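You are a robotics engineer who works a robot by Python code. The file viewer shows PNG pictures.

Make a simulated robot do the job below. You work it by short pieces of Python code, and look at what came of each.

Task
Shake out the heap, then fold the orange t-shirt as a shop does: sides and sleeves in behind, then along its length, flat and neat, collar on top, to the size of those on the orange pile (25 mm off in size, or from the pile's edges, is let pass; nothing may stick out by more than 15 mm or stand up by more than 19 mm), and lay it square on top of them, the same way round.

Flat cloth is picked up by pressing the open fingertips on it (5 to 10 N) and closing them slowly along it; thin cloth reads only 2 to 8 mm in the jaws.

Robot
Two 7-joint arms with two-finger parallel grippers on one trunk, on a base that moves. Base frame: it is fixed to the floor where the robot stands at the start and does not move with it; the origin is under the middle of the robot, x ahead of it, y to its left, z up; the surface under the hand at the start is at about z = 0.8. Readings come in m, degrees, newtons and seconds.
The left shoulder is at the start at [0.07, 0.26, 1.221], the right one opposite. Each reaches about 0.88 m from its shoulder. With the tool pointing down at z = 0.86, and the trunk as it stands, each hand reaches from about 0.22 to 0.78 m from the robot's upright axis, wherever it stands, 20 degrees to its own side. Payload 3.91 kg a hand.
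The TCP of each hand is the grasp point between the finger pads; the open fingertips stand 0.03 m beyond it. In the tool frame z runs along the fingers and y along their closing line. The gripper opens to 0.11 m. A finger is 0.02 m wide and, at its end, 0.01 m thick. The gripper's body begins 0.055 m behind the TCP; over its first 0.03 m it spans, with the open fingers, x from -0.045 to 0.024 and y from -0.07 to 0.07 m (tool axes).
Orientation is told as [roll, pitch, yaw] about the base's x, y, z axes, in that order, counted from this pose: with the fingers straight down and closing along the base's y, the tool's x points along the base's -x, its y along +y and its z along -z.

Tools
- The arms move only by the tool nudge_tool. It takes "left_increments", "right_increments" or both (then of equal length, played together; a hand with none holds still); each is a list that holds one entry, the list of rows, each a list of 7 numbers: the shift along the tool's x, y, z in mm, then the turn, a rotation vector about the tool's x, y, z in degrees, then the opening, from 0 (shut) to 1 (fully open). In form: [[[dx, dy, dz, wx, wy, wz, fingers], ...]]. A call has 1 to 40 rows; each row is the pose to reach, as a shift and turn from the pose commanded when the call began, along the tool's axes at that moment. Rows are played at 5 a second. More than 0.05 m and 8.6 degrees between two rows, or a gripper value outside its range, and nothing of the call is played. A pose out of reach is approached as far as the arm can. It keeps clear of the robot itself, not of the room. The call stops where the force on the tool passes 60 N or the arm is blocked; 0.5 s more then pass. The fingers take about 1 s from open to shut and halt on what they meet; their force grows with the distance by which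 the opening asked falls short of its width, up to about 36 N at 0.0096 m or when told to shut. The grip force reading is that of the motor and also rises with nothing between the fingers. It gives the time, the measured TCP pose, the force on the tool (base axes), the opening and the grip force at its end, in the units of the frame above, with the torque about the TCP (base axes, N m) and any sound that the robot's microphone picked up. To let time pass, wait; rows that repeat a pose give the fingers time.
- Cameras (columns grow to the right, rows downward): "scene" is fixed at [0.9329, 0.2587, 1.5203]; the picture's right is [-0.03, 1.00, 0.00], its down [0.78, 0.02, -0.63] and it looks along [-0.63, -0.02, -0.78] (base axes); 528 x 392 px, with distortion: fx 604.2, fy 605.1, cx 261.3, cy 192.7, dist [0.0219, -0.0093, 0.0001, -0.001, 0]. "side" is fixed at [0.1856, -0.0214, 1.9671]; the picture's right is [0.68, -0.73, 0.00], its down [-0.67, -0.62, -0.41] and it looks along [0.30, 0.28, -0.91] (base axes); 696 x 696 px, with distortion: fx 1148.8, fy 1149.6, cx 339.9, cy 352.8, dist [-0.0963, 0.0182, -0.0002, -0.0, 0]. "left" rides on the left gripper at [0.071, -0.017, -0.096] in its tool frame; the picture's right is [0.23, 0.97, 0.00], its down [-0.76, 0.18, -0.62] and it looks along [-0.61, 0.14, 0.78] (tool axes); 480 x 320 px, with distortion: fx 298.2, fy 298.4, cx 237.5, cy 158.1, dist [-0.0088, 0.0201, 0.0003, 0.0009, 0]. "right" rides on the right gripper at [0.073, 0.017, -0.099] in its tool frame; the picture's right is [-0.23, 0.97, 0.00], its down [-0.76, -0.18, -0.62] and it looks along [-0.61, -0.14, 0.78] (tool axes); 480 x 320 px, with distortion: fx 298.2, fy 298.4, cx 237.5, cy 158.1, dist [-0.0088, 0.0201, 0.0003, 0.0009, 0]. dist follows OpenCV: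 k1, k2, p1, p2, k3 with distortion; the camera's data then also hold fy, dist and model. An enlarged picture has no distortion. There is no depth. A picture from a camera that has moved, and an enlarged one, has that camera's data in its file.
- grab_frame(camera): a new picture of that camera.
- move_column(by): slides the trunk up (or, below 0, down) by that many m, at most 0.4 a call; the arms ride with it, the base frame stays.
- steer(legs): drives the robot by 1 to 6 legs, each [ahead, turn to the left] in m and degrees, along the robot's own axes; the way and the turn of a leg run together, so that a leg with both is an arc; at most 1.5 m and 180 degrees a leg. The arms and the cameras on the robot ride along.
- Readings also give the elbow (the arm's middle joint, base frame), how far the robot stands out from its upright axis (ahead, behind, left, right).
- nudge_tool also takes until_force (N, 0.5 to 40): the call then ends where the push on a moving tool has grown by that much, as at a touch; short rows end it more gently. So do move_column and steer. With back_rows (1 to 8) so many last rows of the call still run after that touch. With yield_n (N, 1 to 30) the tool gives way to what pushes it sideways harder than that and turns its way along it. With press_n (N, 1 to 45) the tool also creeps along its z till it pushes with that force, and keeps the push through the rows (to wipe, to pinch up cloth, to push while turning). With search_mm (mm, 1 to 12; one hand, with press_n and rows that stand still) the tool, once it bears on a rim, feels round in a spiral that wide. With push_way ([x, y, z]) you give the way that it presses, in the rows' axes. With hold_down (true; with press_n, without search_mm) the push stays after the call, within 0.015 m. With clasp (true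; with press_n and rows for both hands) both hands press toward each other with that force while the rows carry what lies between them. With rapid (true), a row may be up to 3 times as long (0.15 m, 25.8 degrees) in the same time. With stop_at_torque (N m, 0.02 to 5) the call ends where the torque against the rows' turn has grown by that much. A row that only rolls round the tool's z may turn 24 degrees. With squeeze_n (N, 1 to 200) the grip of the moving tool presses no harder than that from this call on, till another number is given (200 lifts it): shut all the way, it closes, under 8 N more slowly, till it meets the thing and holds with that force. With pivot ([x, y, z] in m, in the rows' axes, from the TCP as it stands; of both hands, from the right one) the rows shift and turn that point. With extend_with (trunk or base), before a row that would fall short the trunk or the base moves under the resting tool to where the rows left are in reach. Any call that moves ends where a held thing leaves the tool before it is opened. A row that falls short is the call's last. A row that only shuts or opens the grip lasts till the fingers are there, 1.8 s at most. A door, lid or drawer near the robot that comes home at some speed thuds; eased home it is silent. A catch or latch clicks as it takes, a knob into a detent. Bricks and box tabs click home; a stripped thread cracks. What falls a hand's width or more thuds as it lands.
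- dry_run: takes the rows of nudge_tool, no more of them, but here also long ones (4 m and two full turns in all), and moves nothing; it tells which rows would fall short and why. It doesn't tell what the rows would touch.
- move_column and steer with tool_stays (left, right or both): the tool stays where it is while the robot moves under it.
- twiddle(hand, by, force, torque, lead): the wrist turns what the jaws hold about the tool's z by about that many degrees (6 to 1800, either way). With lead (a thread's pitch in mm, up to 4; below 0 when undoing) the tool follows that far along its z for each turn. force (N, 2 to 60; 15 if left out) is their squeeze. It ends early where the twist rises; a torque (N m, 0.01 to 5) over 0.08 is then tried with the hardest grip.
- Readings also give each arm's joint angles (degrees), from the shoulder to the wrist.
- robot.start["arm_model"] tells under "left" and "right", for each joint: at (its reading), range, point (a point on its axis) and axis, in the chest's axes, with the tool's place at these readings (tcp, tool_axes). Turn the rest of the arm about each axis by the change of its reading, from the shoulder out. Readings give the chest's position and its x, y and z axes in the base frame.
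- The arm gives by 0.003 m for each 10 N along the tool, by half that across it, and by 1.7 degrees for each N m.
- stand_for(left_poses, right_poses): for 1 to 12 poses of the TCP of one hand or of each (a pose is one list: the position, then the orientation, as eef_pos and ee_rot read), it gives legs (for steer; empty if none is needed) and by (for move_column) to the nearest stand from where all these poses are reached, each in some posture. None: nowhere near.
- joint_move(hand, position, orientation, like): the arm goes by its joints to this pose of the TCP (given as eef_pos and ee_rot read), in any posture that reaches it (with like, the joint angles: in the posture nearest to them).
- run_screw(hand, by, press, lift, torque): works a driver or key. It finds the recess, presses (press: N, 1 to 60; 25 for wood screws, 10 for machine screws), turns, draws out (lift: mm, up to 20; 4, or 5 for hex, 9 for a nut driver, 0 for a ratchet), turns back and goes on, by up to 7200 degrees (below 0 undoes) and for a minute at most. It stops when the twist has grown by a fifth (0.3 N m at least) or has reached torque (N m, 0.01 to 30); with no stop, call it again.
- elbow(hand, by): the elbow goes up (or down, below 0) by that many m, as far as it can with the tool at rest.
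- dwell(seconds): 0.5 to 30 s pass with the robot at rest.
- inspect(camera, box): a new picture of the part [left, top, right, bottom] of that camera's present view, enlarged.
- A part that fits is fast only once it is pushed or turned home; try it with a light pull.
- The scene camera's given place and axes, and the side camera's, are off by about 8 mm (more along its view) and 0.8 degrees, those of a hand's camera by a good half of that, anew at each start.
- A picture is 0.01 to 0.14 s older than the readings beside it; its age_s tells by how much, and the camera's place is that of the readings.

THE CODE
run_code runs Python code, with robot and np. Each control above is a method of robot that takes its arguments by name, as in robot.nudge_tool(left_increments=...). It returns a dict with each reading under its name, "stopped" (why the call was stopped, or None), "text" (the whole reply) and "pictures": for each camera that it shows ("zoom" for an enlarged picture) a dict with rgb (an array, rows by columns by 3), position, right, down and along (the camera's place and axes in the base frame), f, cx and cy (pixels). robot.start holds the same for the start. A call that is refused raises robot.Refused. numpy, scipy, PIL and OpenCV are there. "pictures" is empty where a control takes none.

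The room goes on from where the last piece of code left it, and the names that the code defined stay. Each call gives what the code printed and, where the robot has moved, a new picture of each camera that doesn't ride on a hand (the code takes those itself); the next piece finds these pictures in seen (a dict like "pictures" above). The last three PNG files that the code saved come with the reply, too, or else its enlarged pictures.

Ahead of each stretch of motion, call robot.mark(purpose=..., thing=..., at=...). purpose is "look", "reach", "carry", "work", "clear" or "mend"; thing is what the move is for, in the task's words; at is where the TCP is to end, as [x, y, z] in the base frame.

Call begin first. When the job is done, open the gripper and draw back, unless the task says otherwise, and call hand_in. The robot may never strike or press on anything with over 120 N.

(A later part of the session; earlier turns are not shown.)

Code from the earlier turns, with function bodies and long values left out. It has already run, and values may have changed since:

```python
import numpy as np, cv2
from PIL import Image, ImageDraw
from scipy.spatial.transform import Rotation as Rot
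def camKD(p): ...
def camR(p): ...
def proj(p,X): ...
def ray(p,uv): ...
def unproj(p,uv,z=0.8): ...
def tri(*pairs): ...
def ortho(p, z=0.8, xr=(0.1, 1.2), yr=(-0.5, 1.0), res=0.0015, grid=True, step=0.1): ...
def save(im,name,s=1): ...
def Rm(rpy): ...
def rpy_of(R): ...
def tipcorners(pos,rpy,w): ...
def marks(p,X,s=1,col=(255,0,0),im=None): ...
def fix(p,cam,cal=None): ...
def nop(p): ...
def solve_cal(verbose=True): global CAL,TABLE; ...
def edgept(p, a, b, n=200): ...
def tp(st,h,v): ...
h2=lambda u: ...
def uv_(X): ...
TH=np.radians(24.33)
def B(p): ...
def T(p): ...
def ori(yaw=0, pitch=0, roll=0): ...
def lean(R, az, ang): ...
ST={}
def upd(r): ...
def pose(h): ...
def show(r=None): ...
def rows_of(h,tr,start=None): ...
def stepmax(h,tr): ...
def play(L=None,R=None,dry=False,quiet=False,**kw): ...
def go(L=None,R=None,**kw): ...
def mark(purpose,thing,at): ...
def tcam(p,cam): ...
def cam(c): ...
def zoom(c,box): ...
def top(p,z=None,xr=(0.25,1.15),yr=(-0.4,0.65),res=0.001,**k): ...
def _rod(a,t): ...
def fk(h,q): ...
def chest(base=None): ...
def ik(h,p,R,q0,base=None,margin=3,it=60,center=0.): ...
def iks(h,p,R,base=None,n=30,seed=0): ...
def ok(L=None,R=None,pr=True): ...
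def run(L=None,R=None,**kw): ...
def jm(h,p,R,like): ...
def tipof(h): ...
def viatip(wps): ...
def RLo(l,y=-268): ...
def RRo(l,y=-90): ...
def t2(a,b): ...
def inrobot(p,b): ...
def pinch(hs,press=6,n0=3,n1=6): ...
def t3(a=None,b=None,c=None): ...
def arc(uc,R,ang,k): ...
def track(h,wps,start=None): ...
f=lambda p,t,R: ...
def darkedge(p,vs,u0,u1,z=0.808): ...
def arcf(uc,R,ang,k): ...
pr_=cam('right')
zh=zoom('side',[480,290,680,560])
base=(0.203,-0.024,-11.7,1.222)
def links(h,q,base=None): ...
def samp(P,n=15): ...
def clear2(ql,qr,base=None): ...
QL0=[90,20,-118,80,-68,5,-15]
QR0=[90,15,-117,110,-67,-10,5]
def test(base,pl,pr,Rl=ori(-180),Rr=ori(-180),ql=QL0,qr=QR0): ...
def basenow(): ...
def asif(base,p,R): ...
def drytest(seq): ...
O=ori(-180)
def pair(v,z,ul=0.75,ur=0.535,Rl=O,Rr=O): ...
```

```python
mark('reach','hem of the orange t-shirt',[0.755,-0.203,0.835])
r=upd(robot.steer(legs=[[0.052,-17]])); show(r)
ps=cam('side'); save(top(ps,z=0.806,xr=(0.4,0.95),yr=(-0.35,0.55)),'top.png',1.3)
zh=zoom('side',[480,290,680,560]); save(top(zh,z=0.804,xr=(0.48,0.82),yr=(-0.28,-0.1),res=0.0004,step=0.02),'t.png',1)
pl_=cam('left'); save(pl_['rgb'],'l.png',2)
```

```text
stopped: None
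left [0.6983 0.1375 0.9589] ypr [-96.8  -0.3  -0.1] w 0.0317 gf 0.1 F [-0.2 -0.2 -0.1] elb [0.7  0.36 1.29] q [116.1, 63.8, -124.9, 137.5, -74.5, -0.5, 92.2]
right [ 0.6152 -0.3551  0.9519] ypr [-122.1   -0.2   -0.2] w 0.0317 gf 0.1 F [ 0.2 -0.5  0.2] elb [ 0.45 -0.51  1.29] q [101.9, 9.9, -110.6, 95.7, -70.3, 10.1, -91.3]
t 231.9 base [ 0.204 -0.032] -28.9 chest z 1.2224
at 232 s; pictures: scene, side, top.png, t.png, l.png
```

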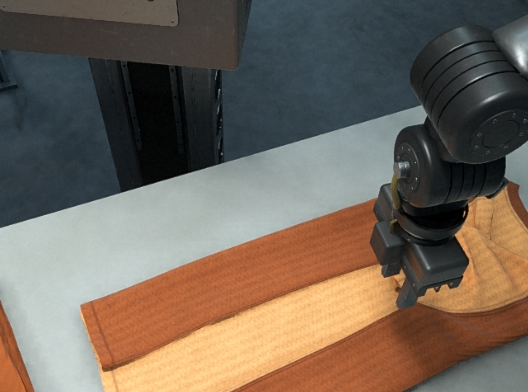

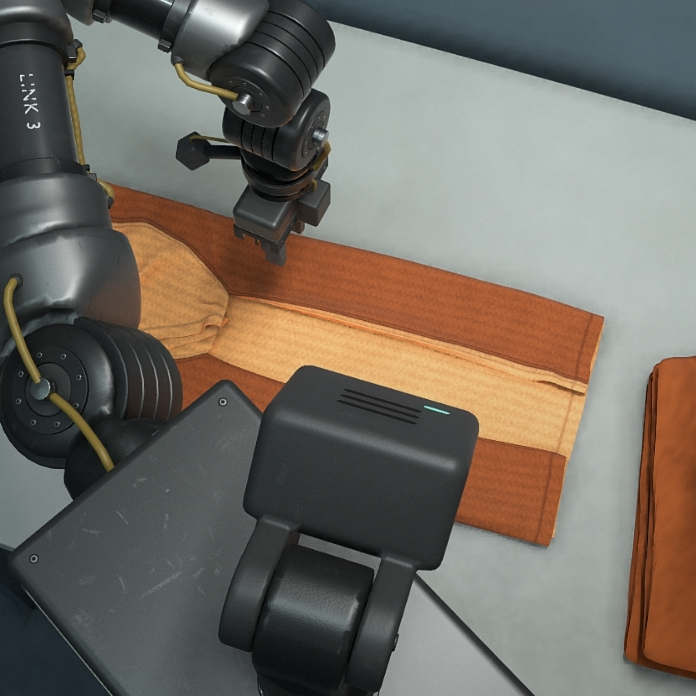

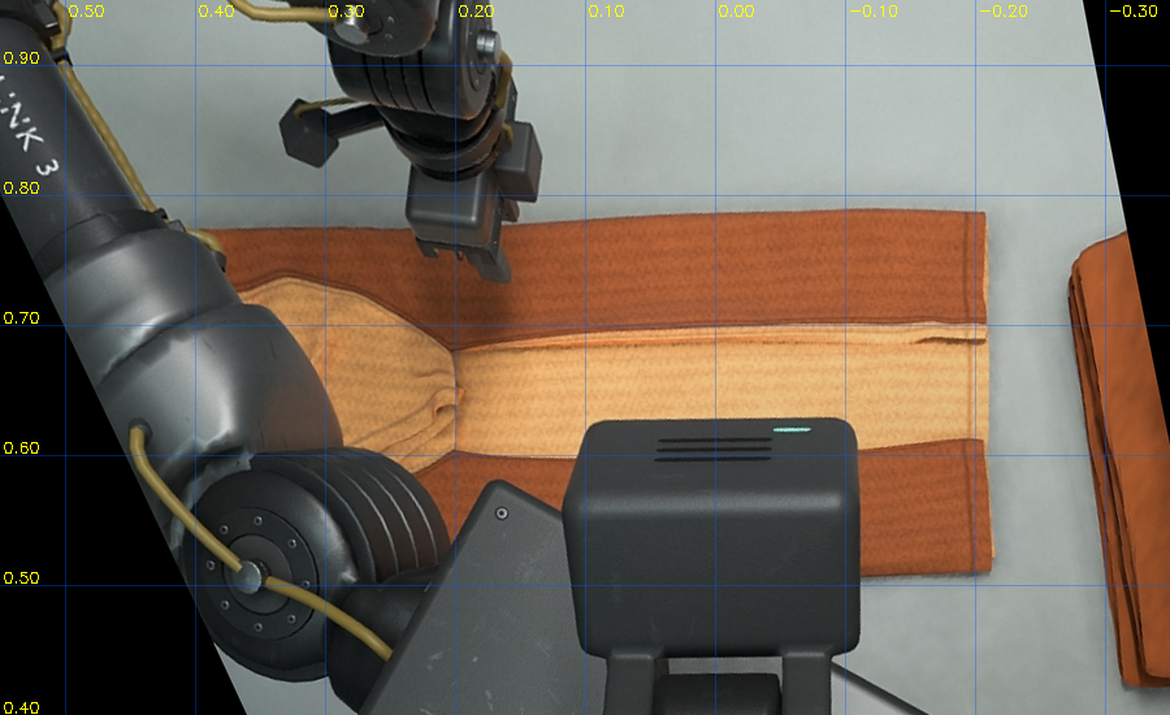

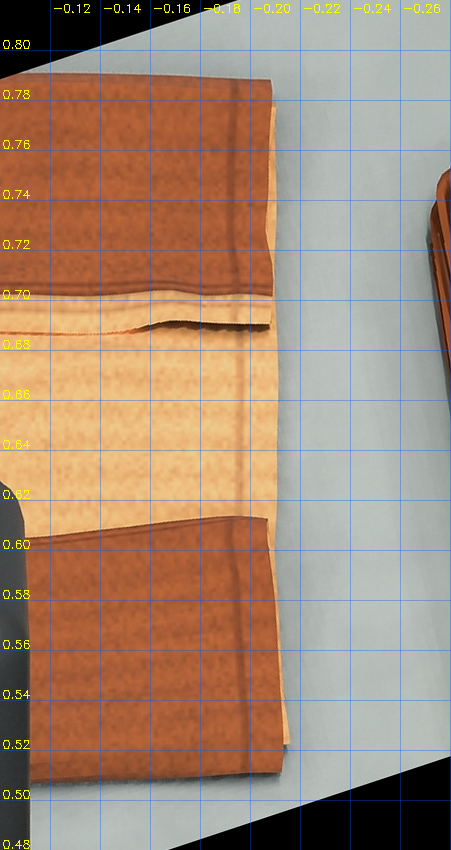

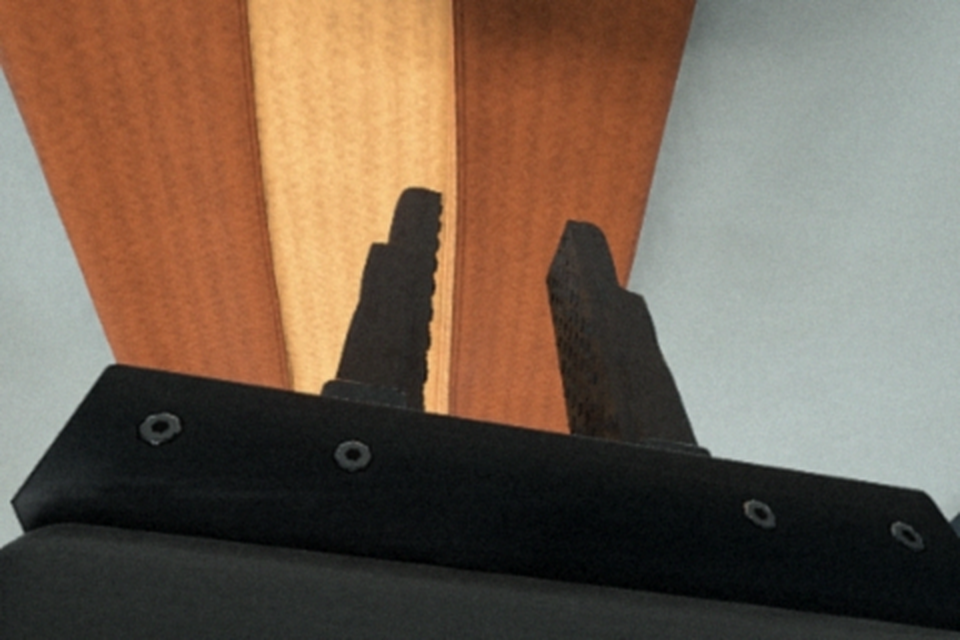

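```python
O=ori(-180)
L=track('left',[(9,[0.75,-0.17,0.90],ori(-172),0.40),(4,[0.752,-0.200,0.840],O,0.40)])
R=track('right',[(8,[0.55,-0.215,0.915],ori(-175),0.40),(5,[0.546,-0.204,0.840],O,0.40)])
mark('reach','hem of the orange t-shirt',[0.752,-0.2,0.836])
r=run(L,R)
pl_=cam('left'); pr_=cam('right')
Image.fromarray(np.hstack([pl_['rgb'],pr_['rgb']])).resize((1920,640),Image.BICUBIC).save('o.png')
```

```text
stopped: None
left [ 0.7523 -0.1998  0.8399] ypr [-179.7    0.    -0.3] w 0.0436 gf 0.1 F [0. 0. 0.] elb [ 0.73 -0.    1.23] q [94.8, 7.4, -126.7, 81.0, -55.2, 10.2, 14.2]
right [ 0.5459 -0.2035  0.8397] ypr [-179.7   -0.1    0.3] w 0.0446 gf 0.1 F [ 0.6 -0.7  0.5] elb [ 0.5  -0.41  1.21] q [90.3, -7.3, -115.6, 104.2, -65.3, -5.9, -8.9]
t 235.1 base [ 0.204 -0.032] -28.9 chest z 1.2188
at 235 s; pictures: scene, side, o.png
```

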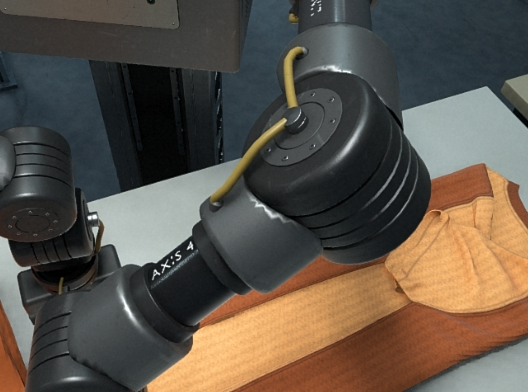

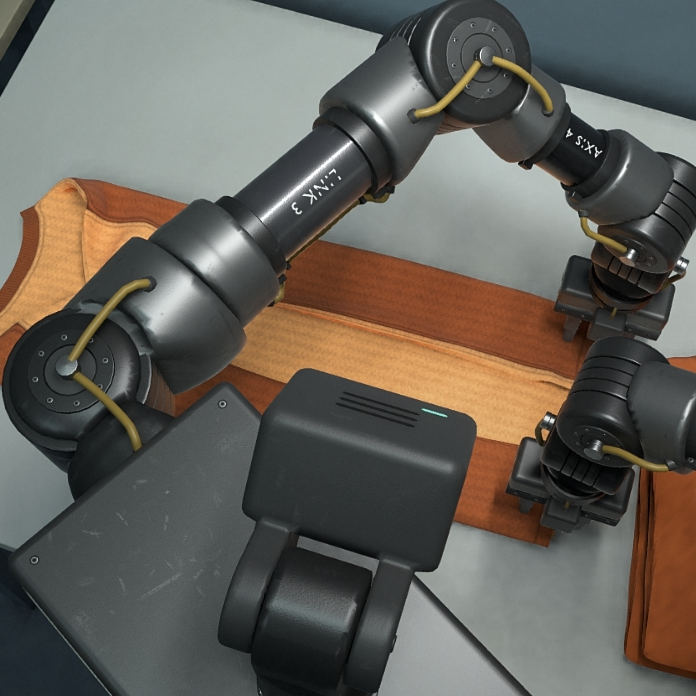

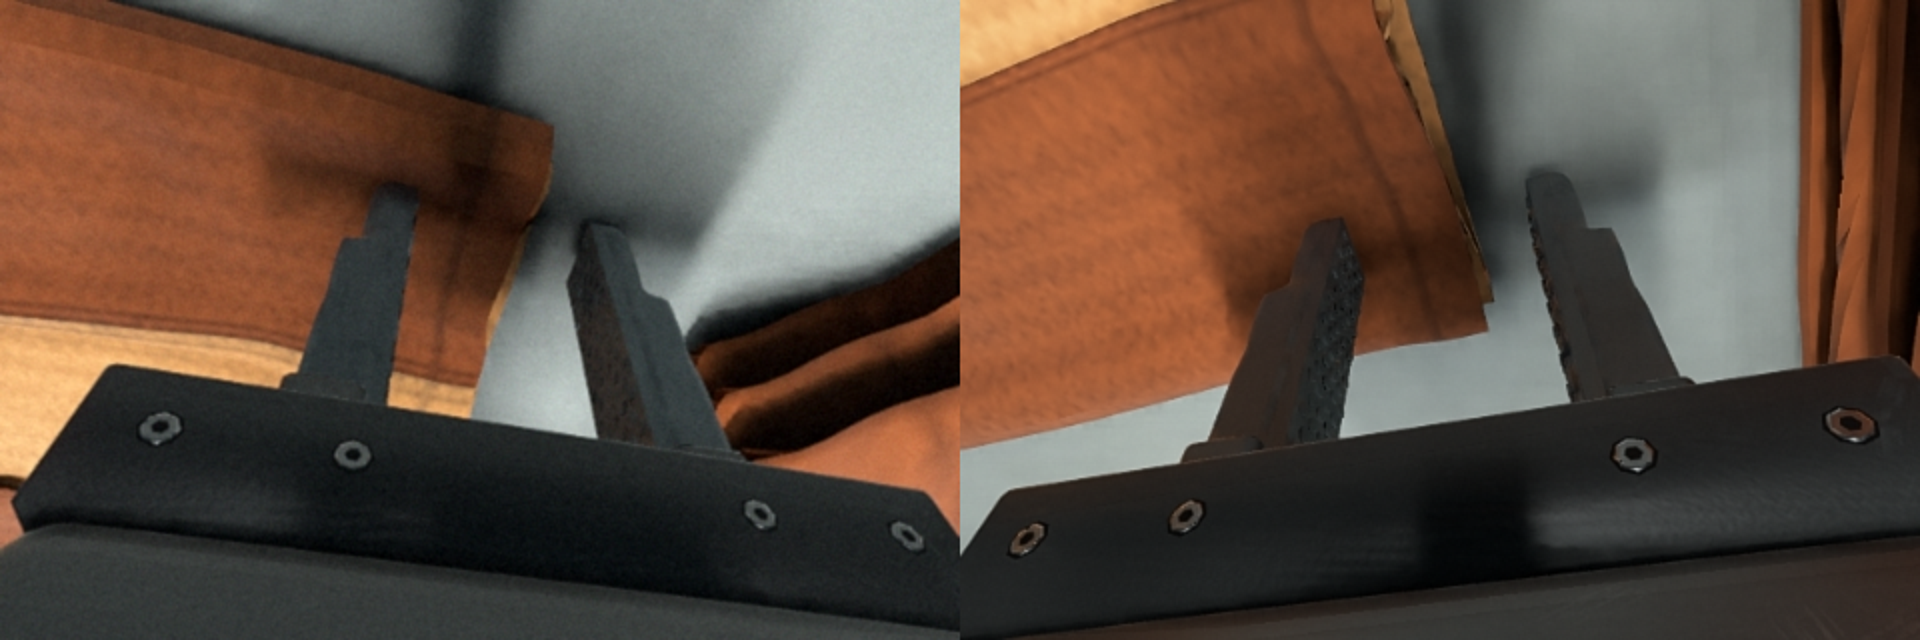

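```python
zs=zoom('side',[0,160,240,400]); SH0=zs; save(top(zs,z=0.806,xr=(0.48,0.82),yr=(0.28,0.52),res=0.0004,step=0.02),'t.png',1)
r=pinch(['left','right'],press=6.5)
print(tipof('left'),tipof('right'))
pl_=cam('left'); pr_=cam('right')
Image.fromarray(np.hstack([pl_['rgb'],pr_['rgb']])).resize((1920,640),Image.BICUBIC).save('o.png')
```

```text
stopped: None
left [ 0.7512 -0.1986  0.8342] ypr [180.   -0.2   0. ] w 0.0058 gf 26.9 F [0.2 1.7 6.8] elb [ 0.73 -0.    1.23] q [94.1, 7.5, -126.8, 80.8, -54.7, 9.3, 13.7]
right [ 0.5452 -0.2025  0.8339] ypr [180.   -0.1  -0.1] w 0.0085 gf 4.4 F [0.1 0.8 5.5] elb [ 0.5  -0.41  1.2 ] q [89.4, -7.1, -115.8, 103.5, -64.9, -6.4, -9.4]
t 248.1 base [ 0.203 -0.032] -28.9 chest z 1.2188
[ 0.75128875 -0.19862153  0.80420018] [ 0.54524434 -0.20244652  0.80390009]
at 248 s; pictures: scene, side, t.png, o.png
```

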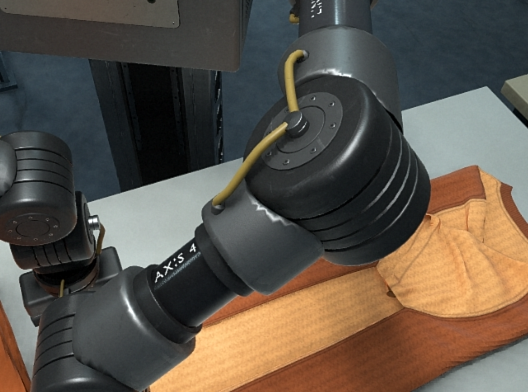

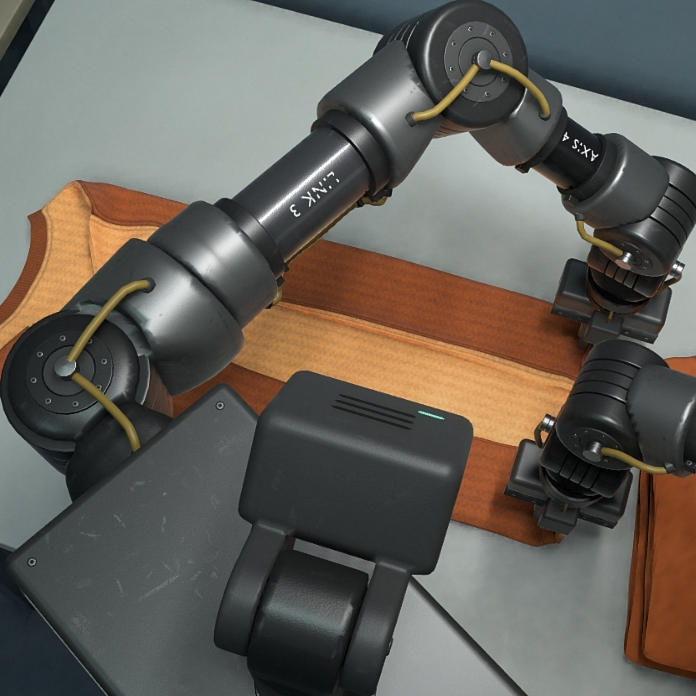

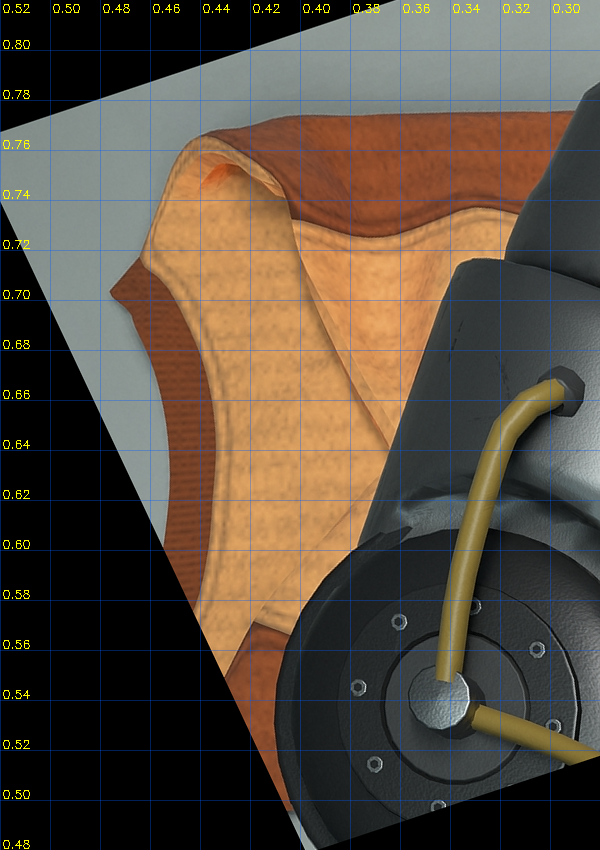

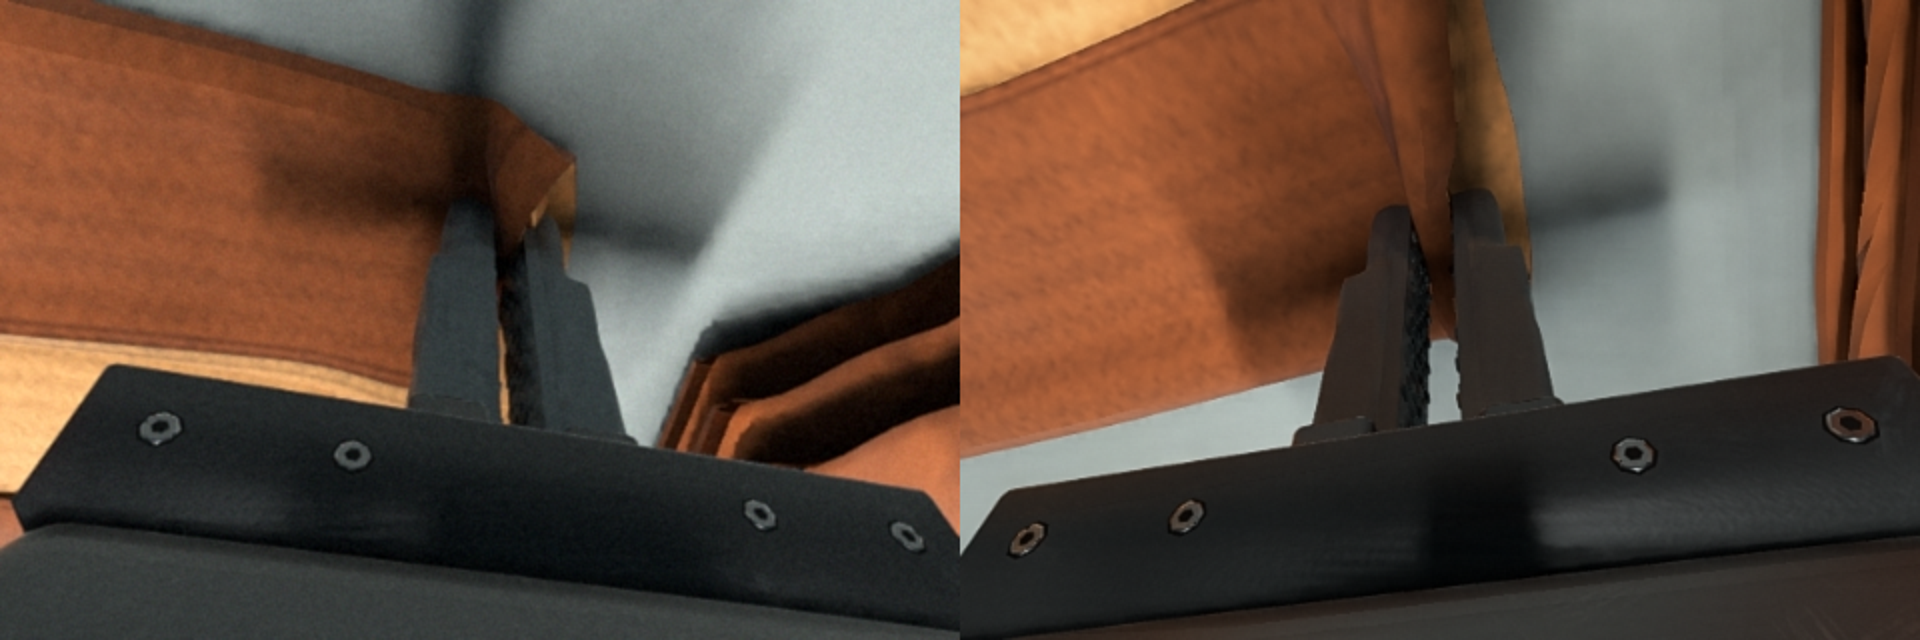

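```python
pl,_=pose('left'); pr,_=pose('right')
L=track('left',[(4,pl+[0,0,0.05],O,0)]); R=track('right',[(4,pr+[0,0,0.05],O,0)])
mark('work','hem of the orange t-shirt',[0.75,-0.2,0.885])
r=run(L,R)
a=zoom('left',[120,0,360,180]); b=zoom('right',[120,0,360,180])
Image.fromarray(np.hstack([a['rgb'],b['rgb']])).resize((1920,640),Image.BICUBIC).save('o.png')
z1=zoom('scene',[0,220,180,392]); save(z1['rgb'],'z1.png',1.5)
z2=zoom('side',[470,380,650,560]); save(z2['rgb'],'z2.png',1)
```

```text
stopped: None
left [ 0.7521 -0.1995  0.8815] ypr [180.   -0.    0.2] w 0.0058 gf 26.8 F [ 0.   0.  -0.2] elb [0.73 0.01 1.26] q [99.1, 9.1, -124.1, 84.8, -58.0, 11.7, 15.1]
right [ 0.5457 -0.2033  0.8809] ypr [179.9  -0.    0.1] w 0.0083 gf 4.3 F [ 0.6 -0.4 -0.2] elb [ 0.5  -0.41  1.24] q [94.6, -6.2, -111.3, 107.8, -68.0, -2.2, -5.9]
t 249.5 base [ 0.203 -0.032] -28.9 chest z 1.2188
at 250 s; pictures: scene, side, o.png, z1.png, z2.png
```

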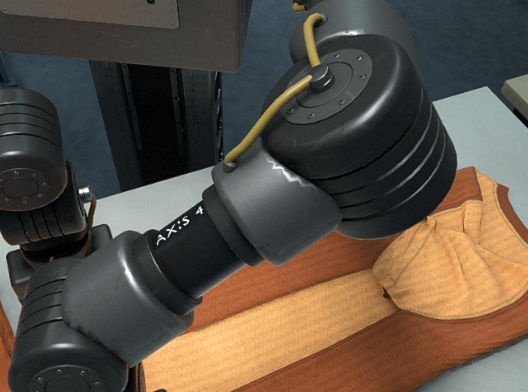

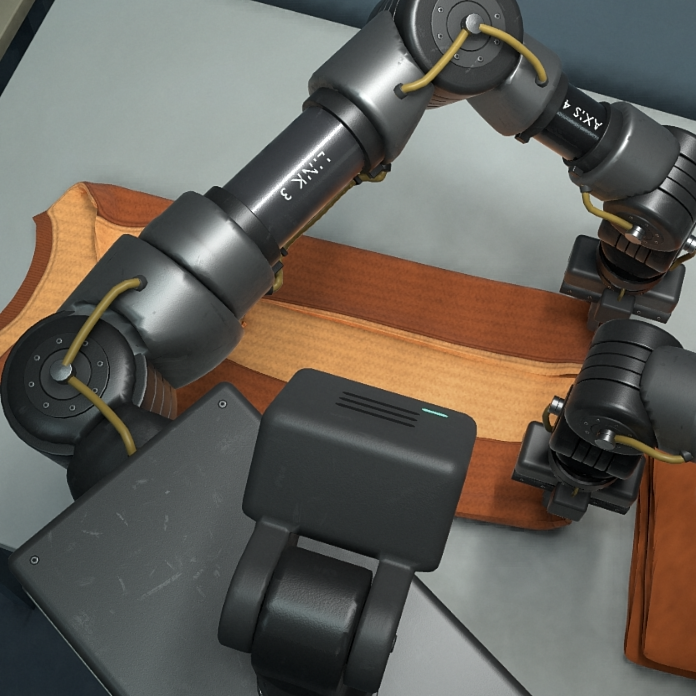

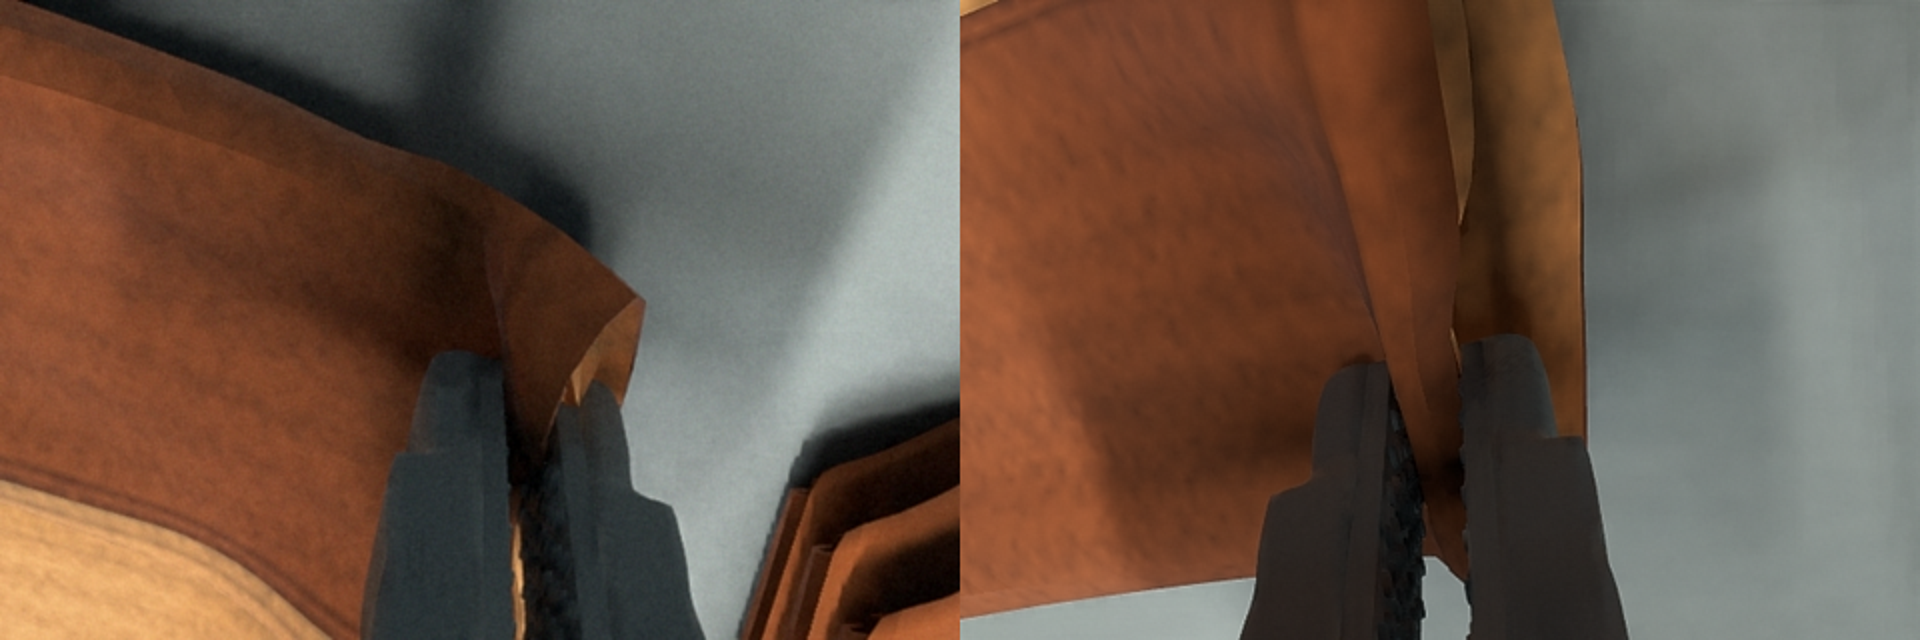

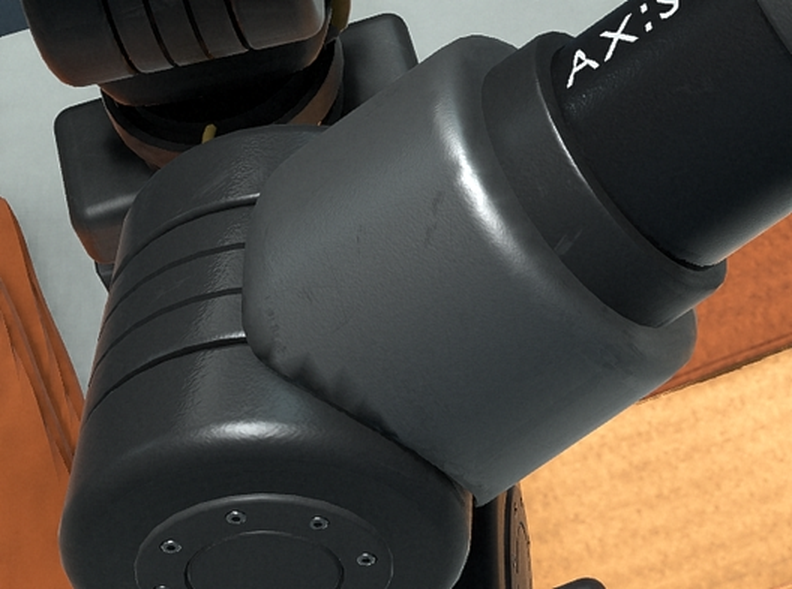

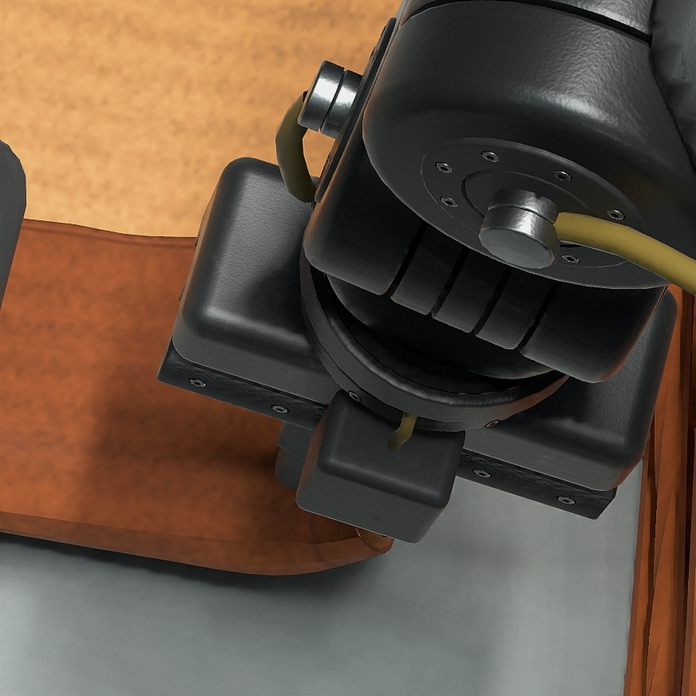

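```python
pl_=cam('left'); pr_=cam('right')
def br(a,g=0.7): return np.clip((a/255.)**g*255,0,255).astype(np.uint8)
Image.fromarray(br(np.hstack([pl_['rgb'],pr_['rgb']]))).resize((1920,640),Image.BICUBIC).save('o.png')
a=zoom('left',[220,60,310,130]); b=zoom('right',[190,50,310,170])
Image.fromarray(br(np.hstack([a['rgb'],b['rgb']]),0.55)).resize((1920,640),Image.BICUBIC).save('o2.png')
z2=zoom('side',[500,260,660,440]); save(z2['rgb'],'z2.png',1)
```

```text
at 250 s; pictures: o.png, o2.png, z2.png
```

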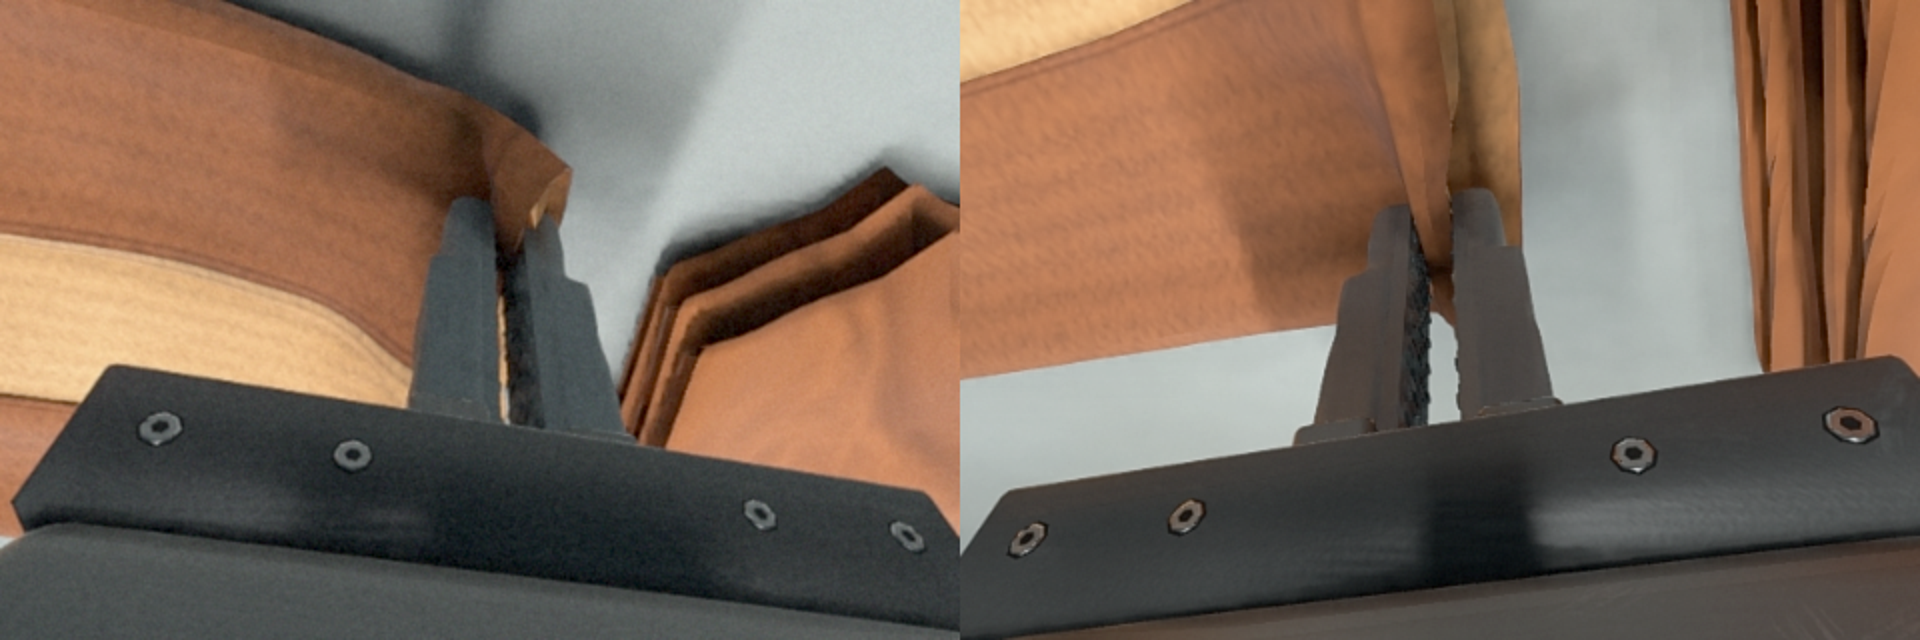

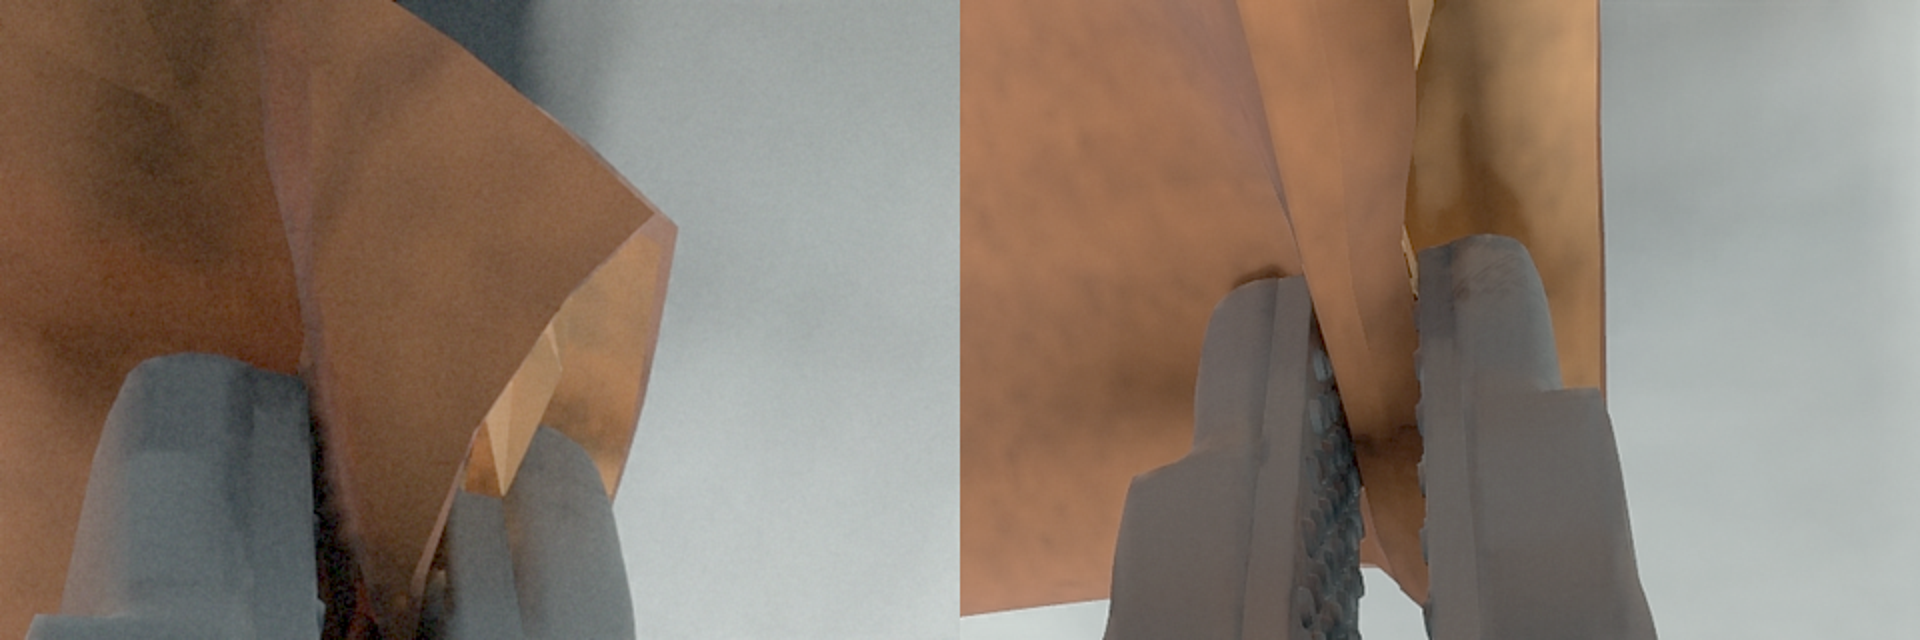

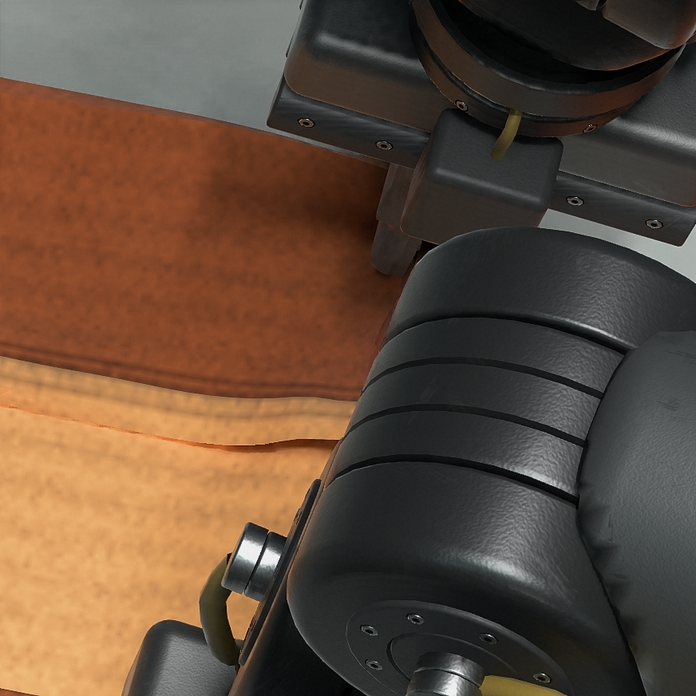

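```python
L=track('left',[(6,[0.750,-0.225,1.03],O,0),(6,[0.748,-0.235,1.16],O,0)]); R=track('right',[(6,[0.543,-0.229,1.03],O,0),(6,[0.541,-0.239,1.16],O,0)])
mark('work','hem of the orange t-shirt',[0.748,-0.235,1.16])
r=run(L,R)
pl_=cam('left'); pr_=cam('right')
Image.fromarray(br(np.hstack([pl_['rgb'],pr_['rgb']]),0.9)).resize((1920,640),Image.BICUBIC).save('o.png')
ps=cam('side'); save(top(ps,z=0.806,xr=(0.4,0.95),yr=(-0.35,0.55)),'top.png',1.3)
```

```text
stopped: None
left [ 0.7485 -0.2356  1.1598] ypr [179.9   0.1   0. ] w 0.0058 gf 26.7 F [-0.3 -0.1 -0.6] elb [0.65 0.   1.44] q [127.8, 2.1, -122.6, 75.9, -70.2, 43.9, 9.2]
right [ 0.5408 -0.2382  1.1599] ypr [-179.6   -0.     0.1] w 0.0083 gf 4.8 F [ 0.7 -0.4 -0.5] elb [ 0.39 -0.44  1.46] q [130.3, 4.7, -98.3, 112.0, -69.0, 35.2, -8.1]
t 253.2 base [ 0.203 -0.032] -28.9 chest z 1.2218
at 253 s; pictures: scene, side, o.png, top.png
```

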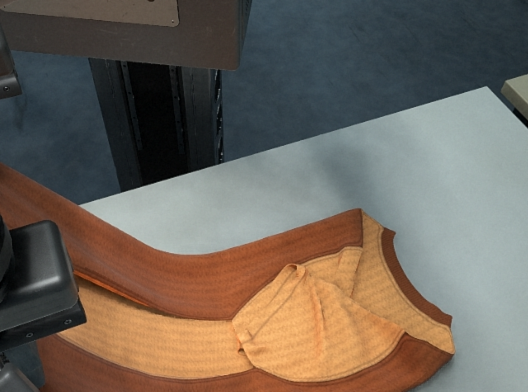

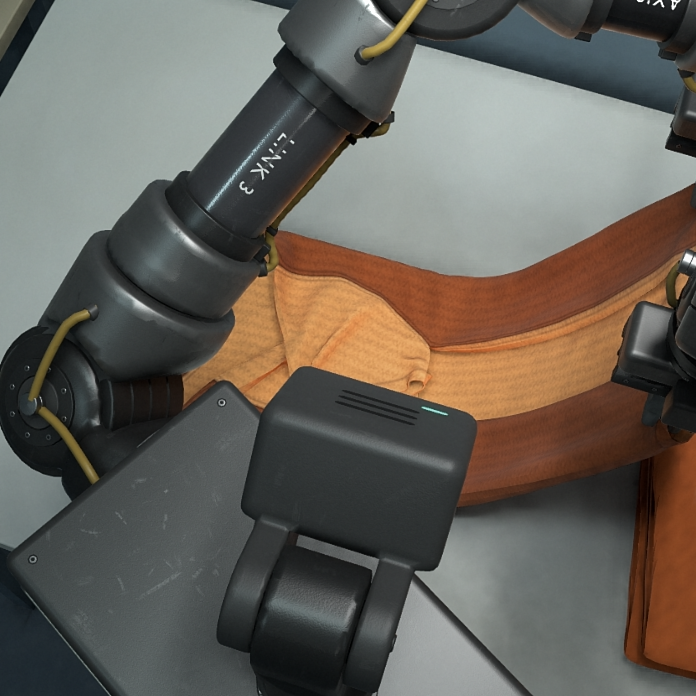

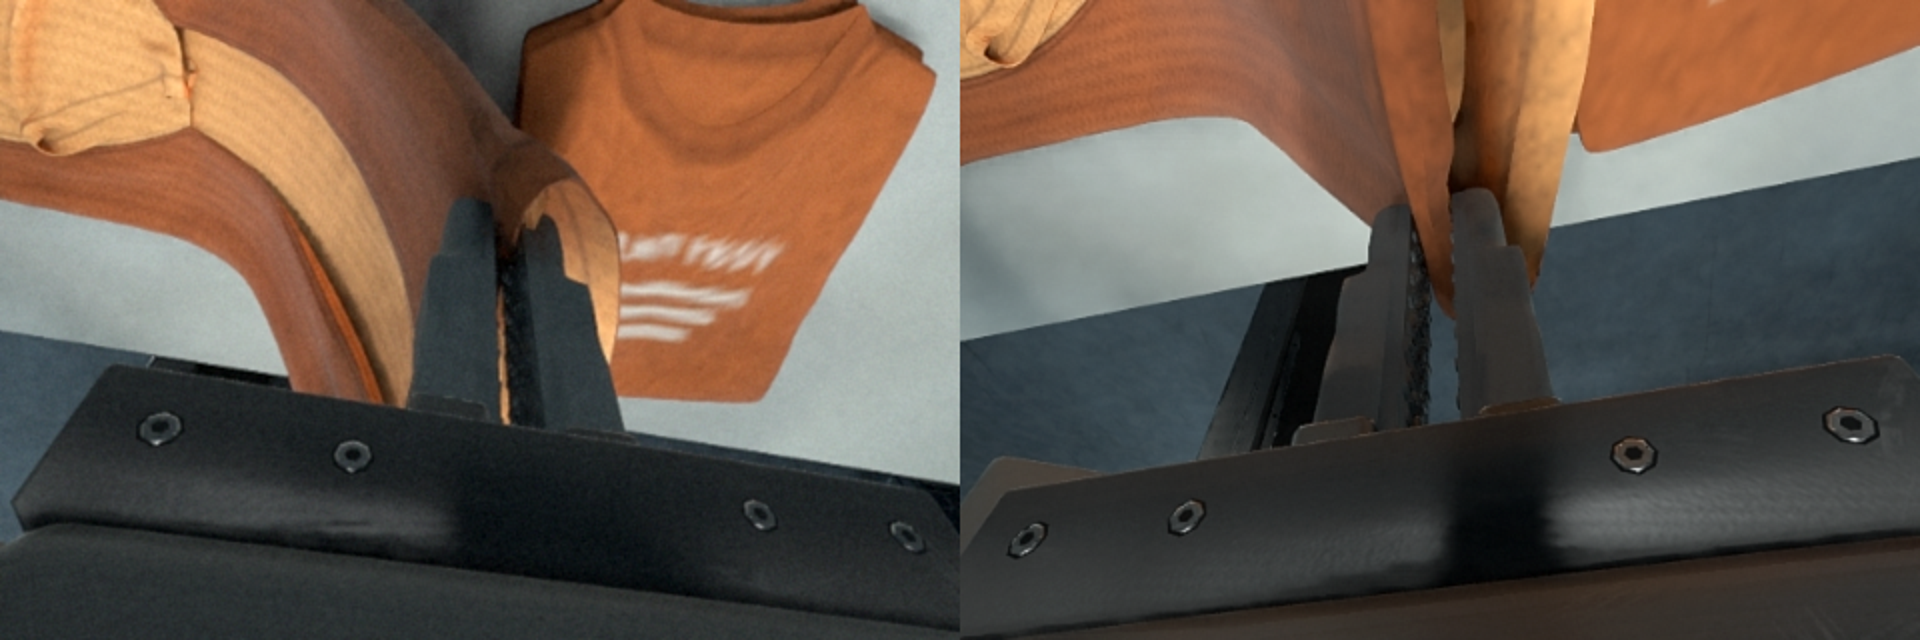

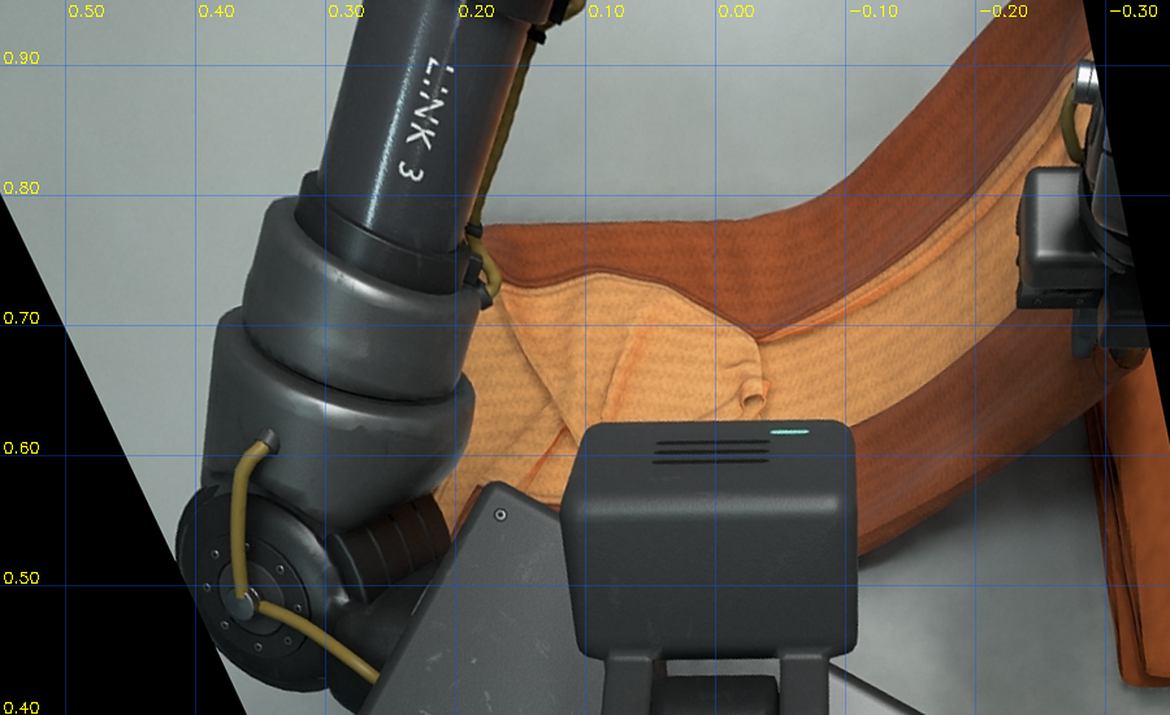

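```python
zc=zoom('scene',[200,190,470,392]); save(top(zc,z=0.805,xr=(0.46,0.82),yr=(-0.1,0.3),res=0.0004,step=0.02),'t.png',1)
```

```text
at 253 s; pictures: t.png
```

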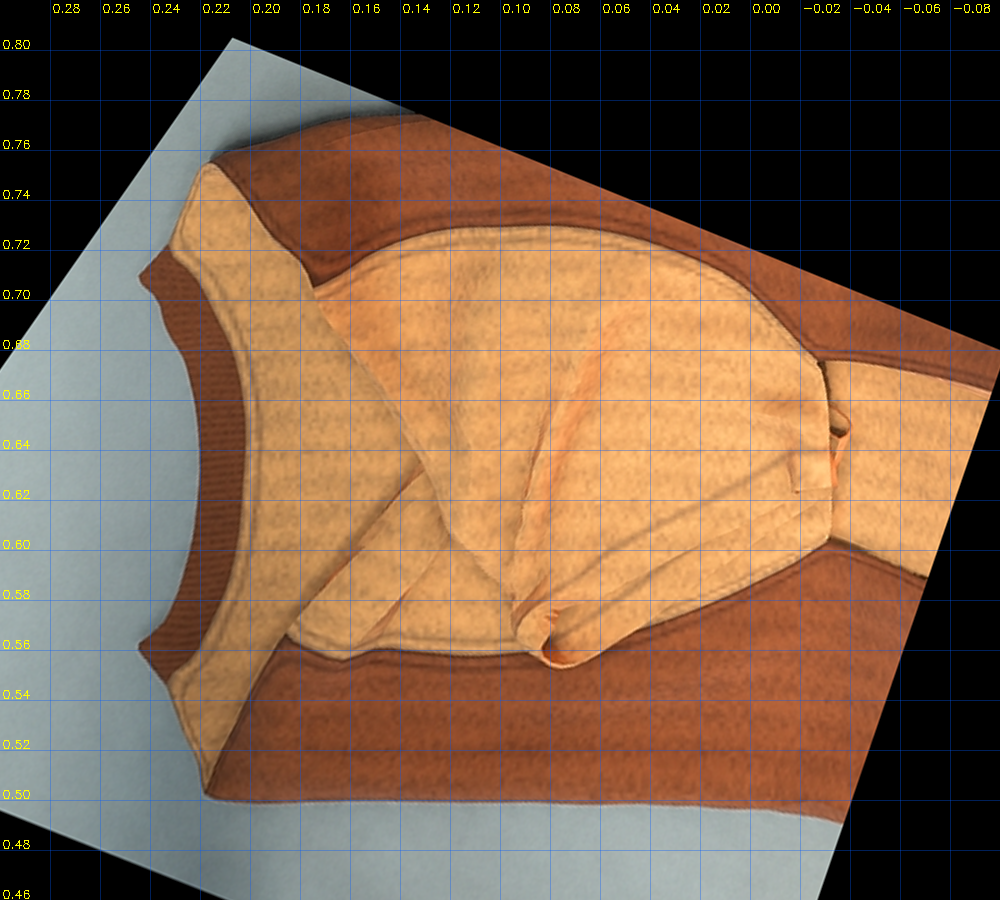

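```python
bn=basenow(); print(bn)
path=[(-0.237,1.16),(-0.10,1.115),(-0.05,1.065),(0.0,1.02),(0.05,0.98),(0.09,0.945),(0.13,0.915),(0.2,0.865)]
def win(b,v,z,ul=0.744,ur=0.537):
    out=[]
    for hd in range(-44,34,2):
        ql,el,_=ik('left',np.array([ul,v,z]),O,[100,10,-120,78,-65,20,0],base=(*b,hd,1.222),center=15,it=50,margin=1)
        qr,er,_=ik('right',np.array([ur,v,z]),O,[100,-5,-110,105,-66,10,10],base=(*b,hd,1.222),center=15,it=50,margin=1)
        if el<1e-3 and er<1e-3: out.append((hd,round(clear2(ql,qr,(*b,hd,1.222)),2)))
    return (out[0],out[-1]) if out else None
for v,z in path: print(v,z,win(bn[:2],v,z))
```

```text
[  0.20341541  -0.03216179 -28.93      ]
-0.237 1.16 ((-44, np.float64(0.18)), (-14, np.float64(0.14)))
-0.1 1.115 ((-38, np.float64(0.19)), (2, np.float64(0.14)))
-0.05 1.065 ((-26, np.float64(0.19)), (10, np.float64(0.14)))
0.0 1.02 ((-16, np.float64(0.2)), (14, np.float64(0.14)))
0.05 0.98 ((-8, np.float64(0.19)), (20, np.float64(0.12)))
0.09 0.945 ((0, np.float64(0.19)), (22, np.float64(0.11)))
0.13 0.915 ((6, np.float64(0.17)), (26, np.float64(0.09)))
0.2 0.865 ((16, np.float64(0.13)), (28, np.float64(0.07)))
at 253 s; pictures: none, as the robot has not moved
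```

```python
L=track('left',[(4,[0.746,-0.16,1.14],O,0),(3,[0.744,-0.085,1.10],O,0)]); R=track('right',[(4,[0.539,-0.163,1.14],O,0),(3,[0.537,-0.087,1.10],O,0)])
mark('work','orange t-shirt, fold along its length',[0.742,0.2,0.865])
r=run(L,R)
r=upd(robot.steer(legs=[[0,30]],tool_stays='both')); show(r)
pl_=cam('left'); pr_=cam('right')
Image.fromarray(br(np.hstack([pl_['rgb'],pr_['rgb']]),0.9)).resize((1920,640),Image.BICUBIC).save('o.png')
```

```text
stopped: None
left [ 0.7437 -0.0839  1.1   ] ypr [-179.6   -0.    -0.2] w 0.0058 gf 26.7 F [-0.  -0.3 -0.2] elb [0.71 0.15 1.42] q [127.8, 26.8, -120.8, 109.5, -67.6, 27.5, 18.2]
right [ 0.5378 -0.0863  1.1007] ypr [179.9  -0.    0.1] w 0.0083 gf 4.7 F [ 0.2 -0.4 -0.1] elb [ 0.46 -0.31  1.43] q [125.7, -17.0, -93.6, 104.6, -66.2, 28.9, 8.0]
t 256.1 base [ 0.203 -0.032] -28.9 chest z 1.2217
stopped: None
left [ 0.7445 -0.0829  1.1002] ypr [-179.5    0.1   -0.1] w 0.0058 gf 26.4 F [-0.2 -0.6 -0.3] elb [0.58 0.11 1.4 ] q [122.5, -15.4, -120.7, 69.0, -63.4, 43.1, -4.9]
right [ 0.5388 -0.0854  1.1006] ypr [179.9   0.2  -0.1] w 0.0083 gf 4.9 F [ 0.8 -0.1 -0.5] elb [ 0.6  -0.32  1.43] q [123.1, 9.1, -94.1, 132.6, -67.5, 24.7, 38.7]
t 261.8 base [ 0.204 -0.036] 1.3 chest z 1.2233
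at 262 s; pictures: scene, side, o.png
```

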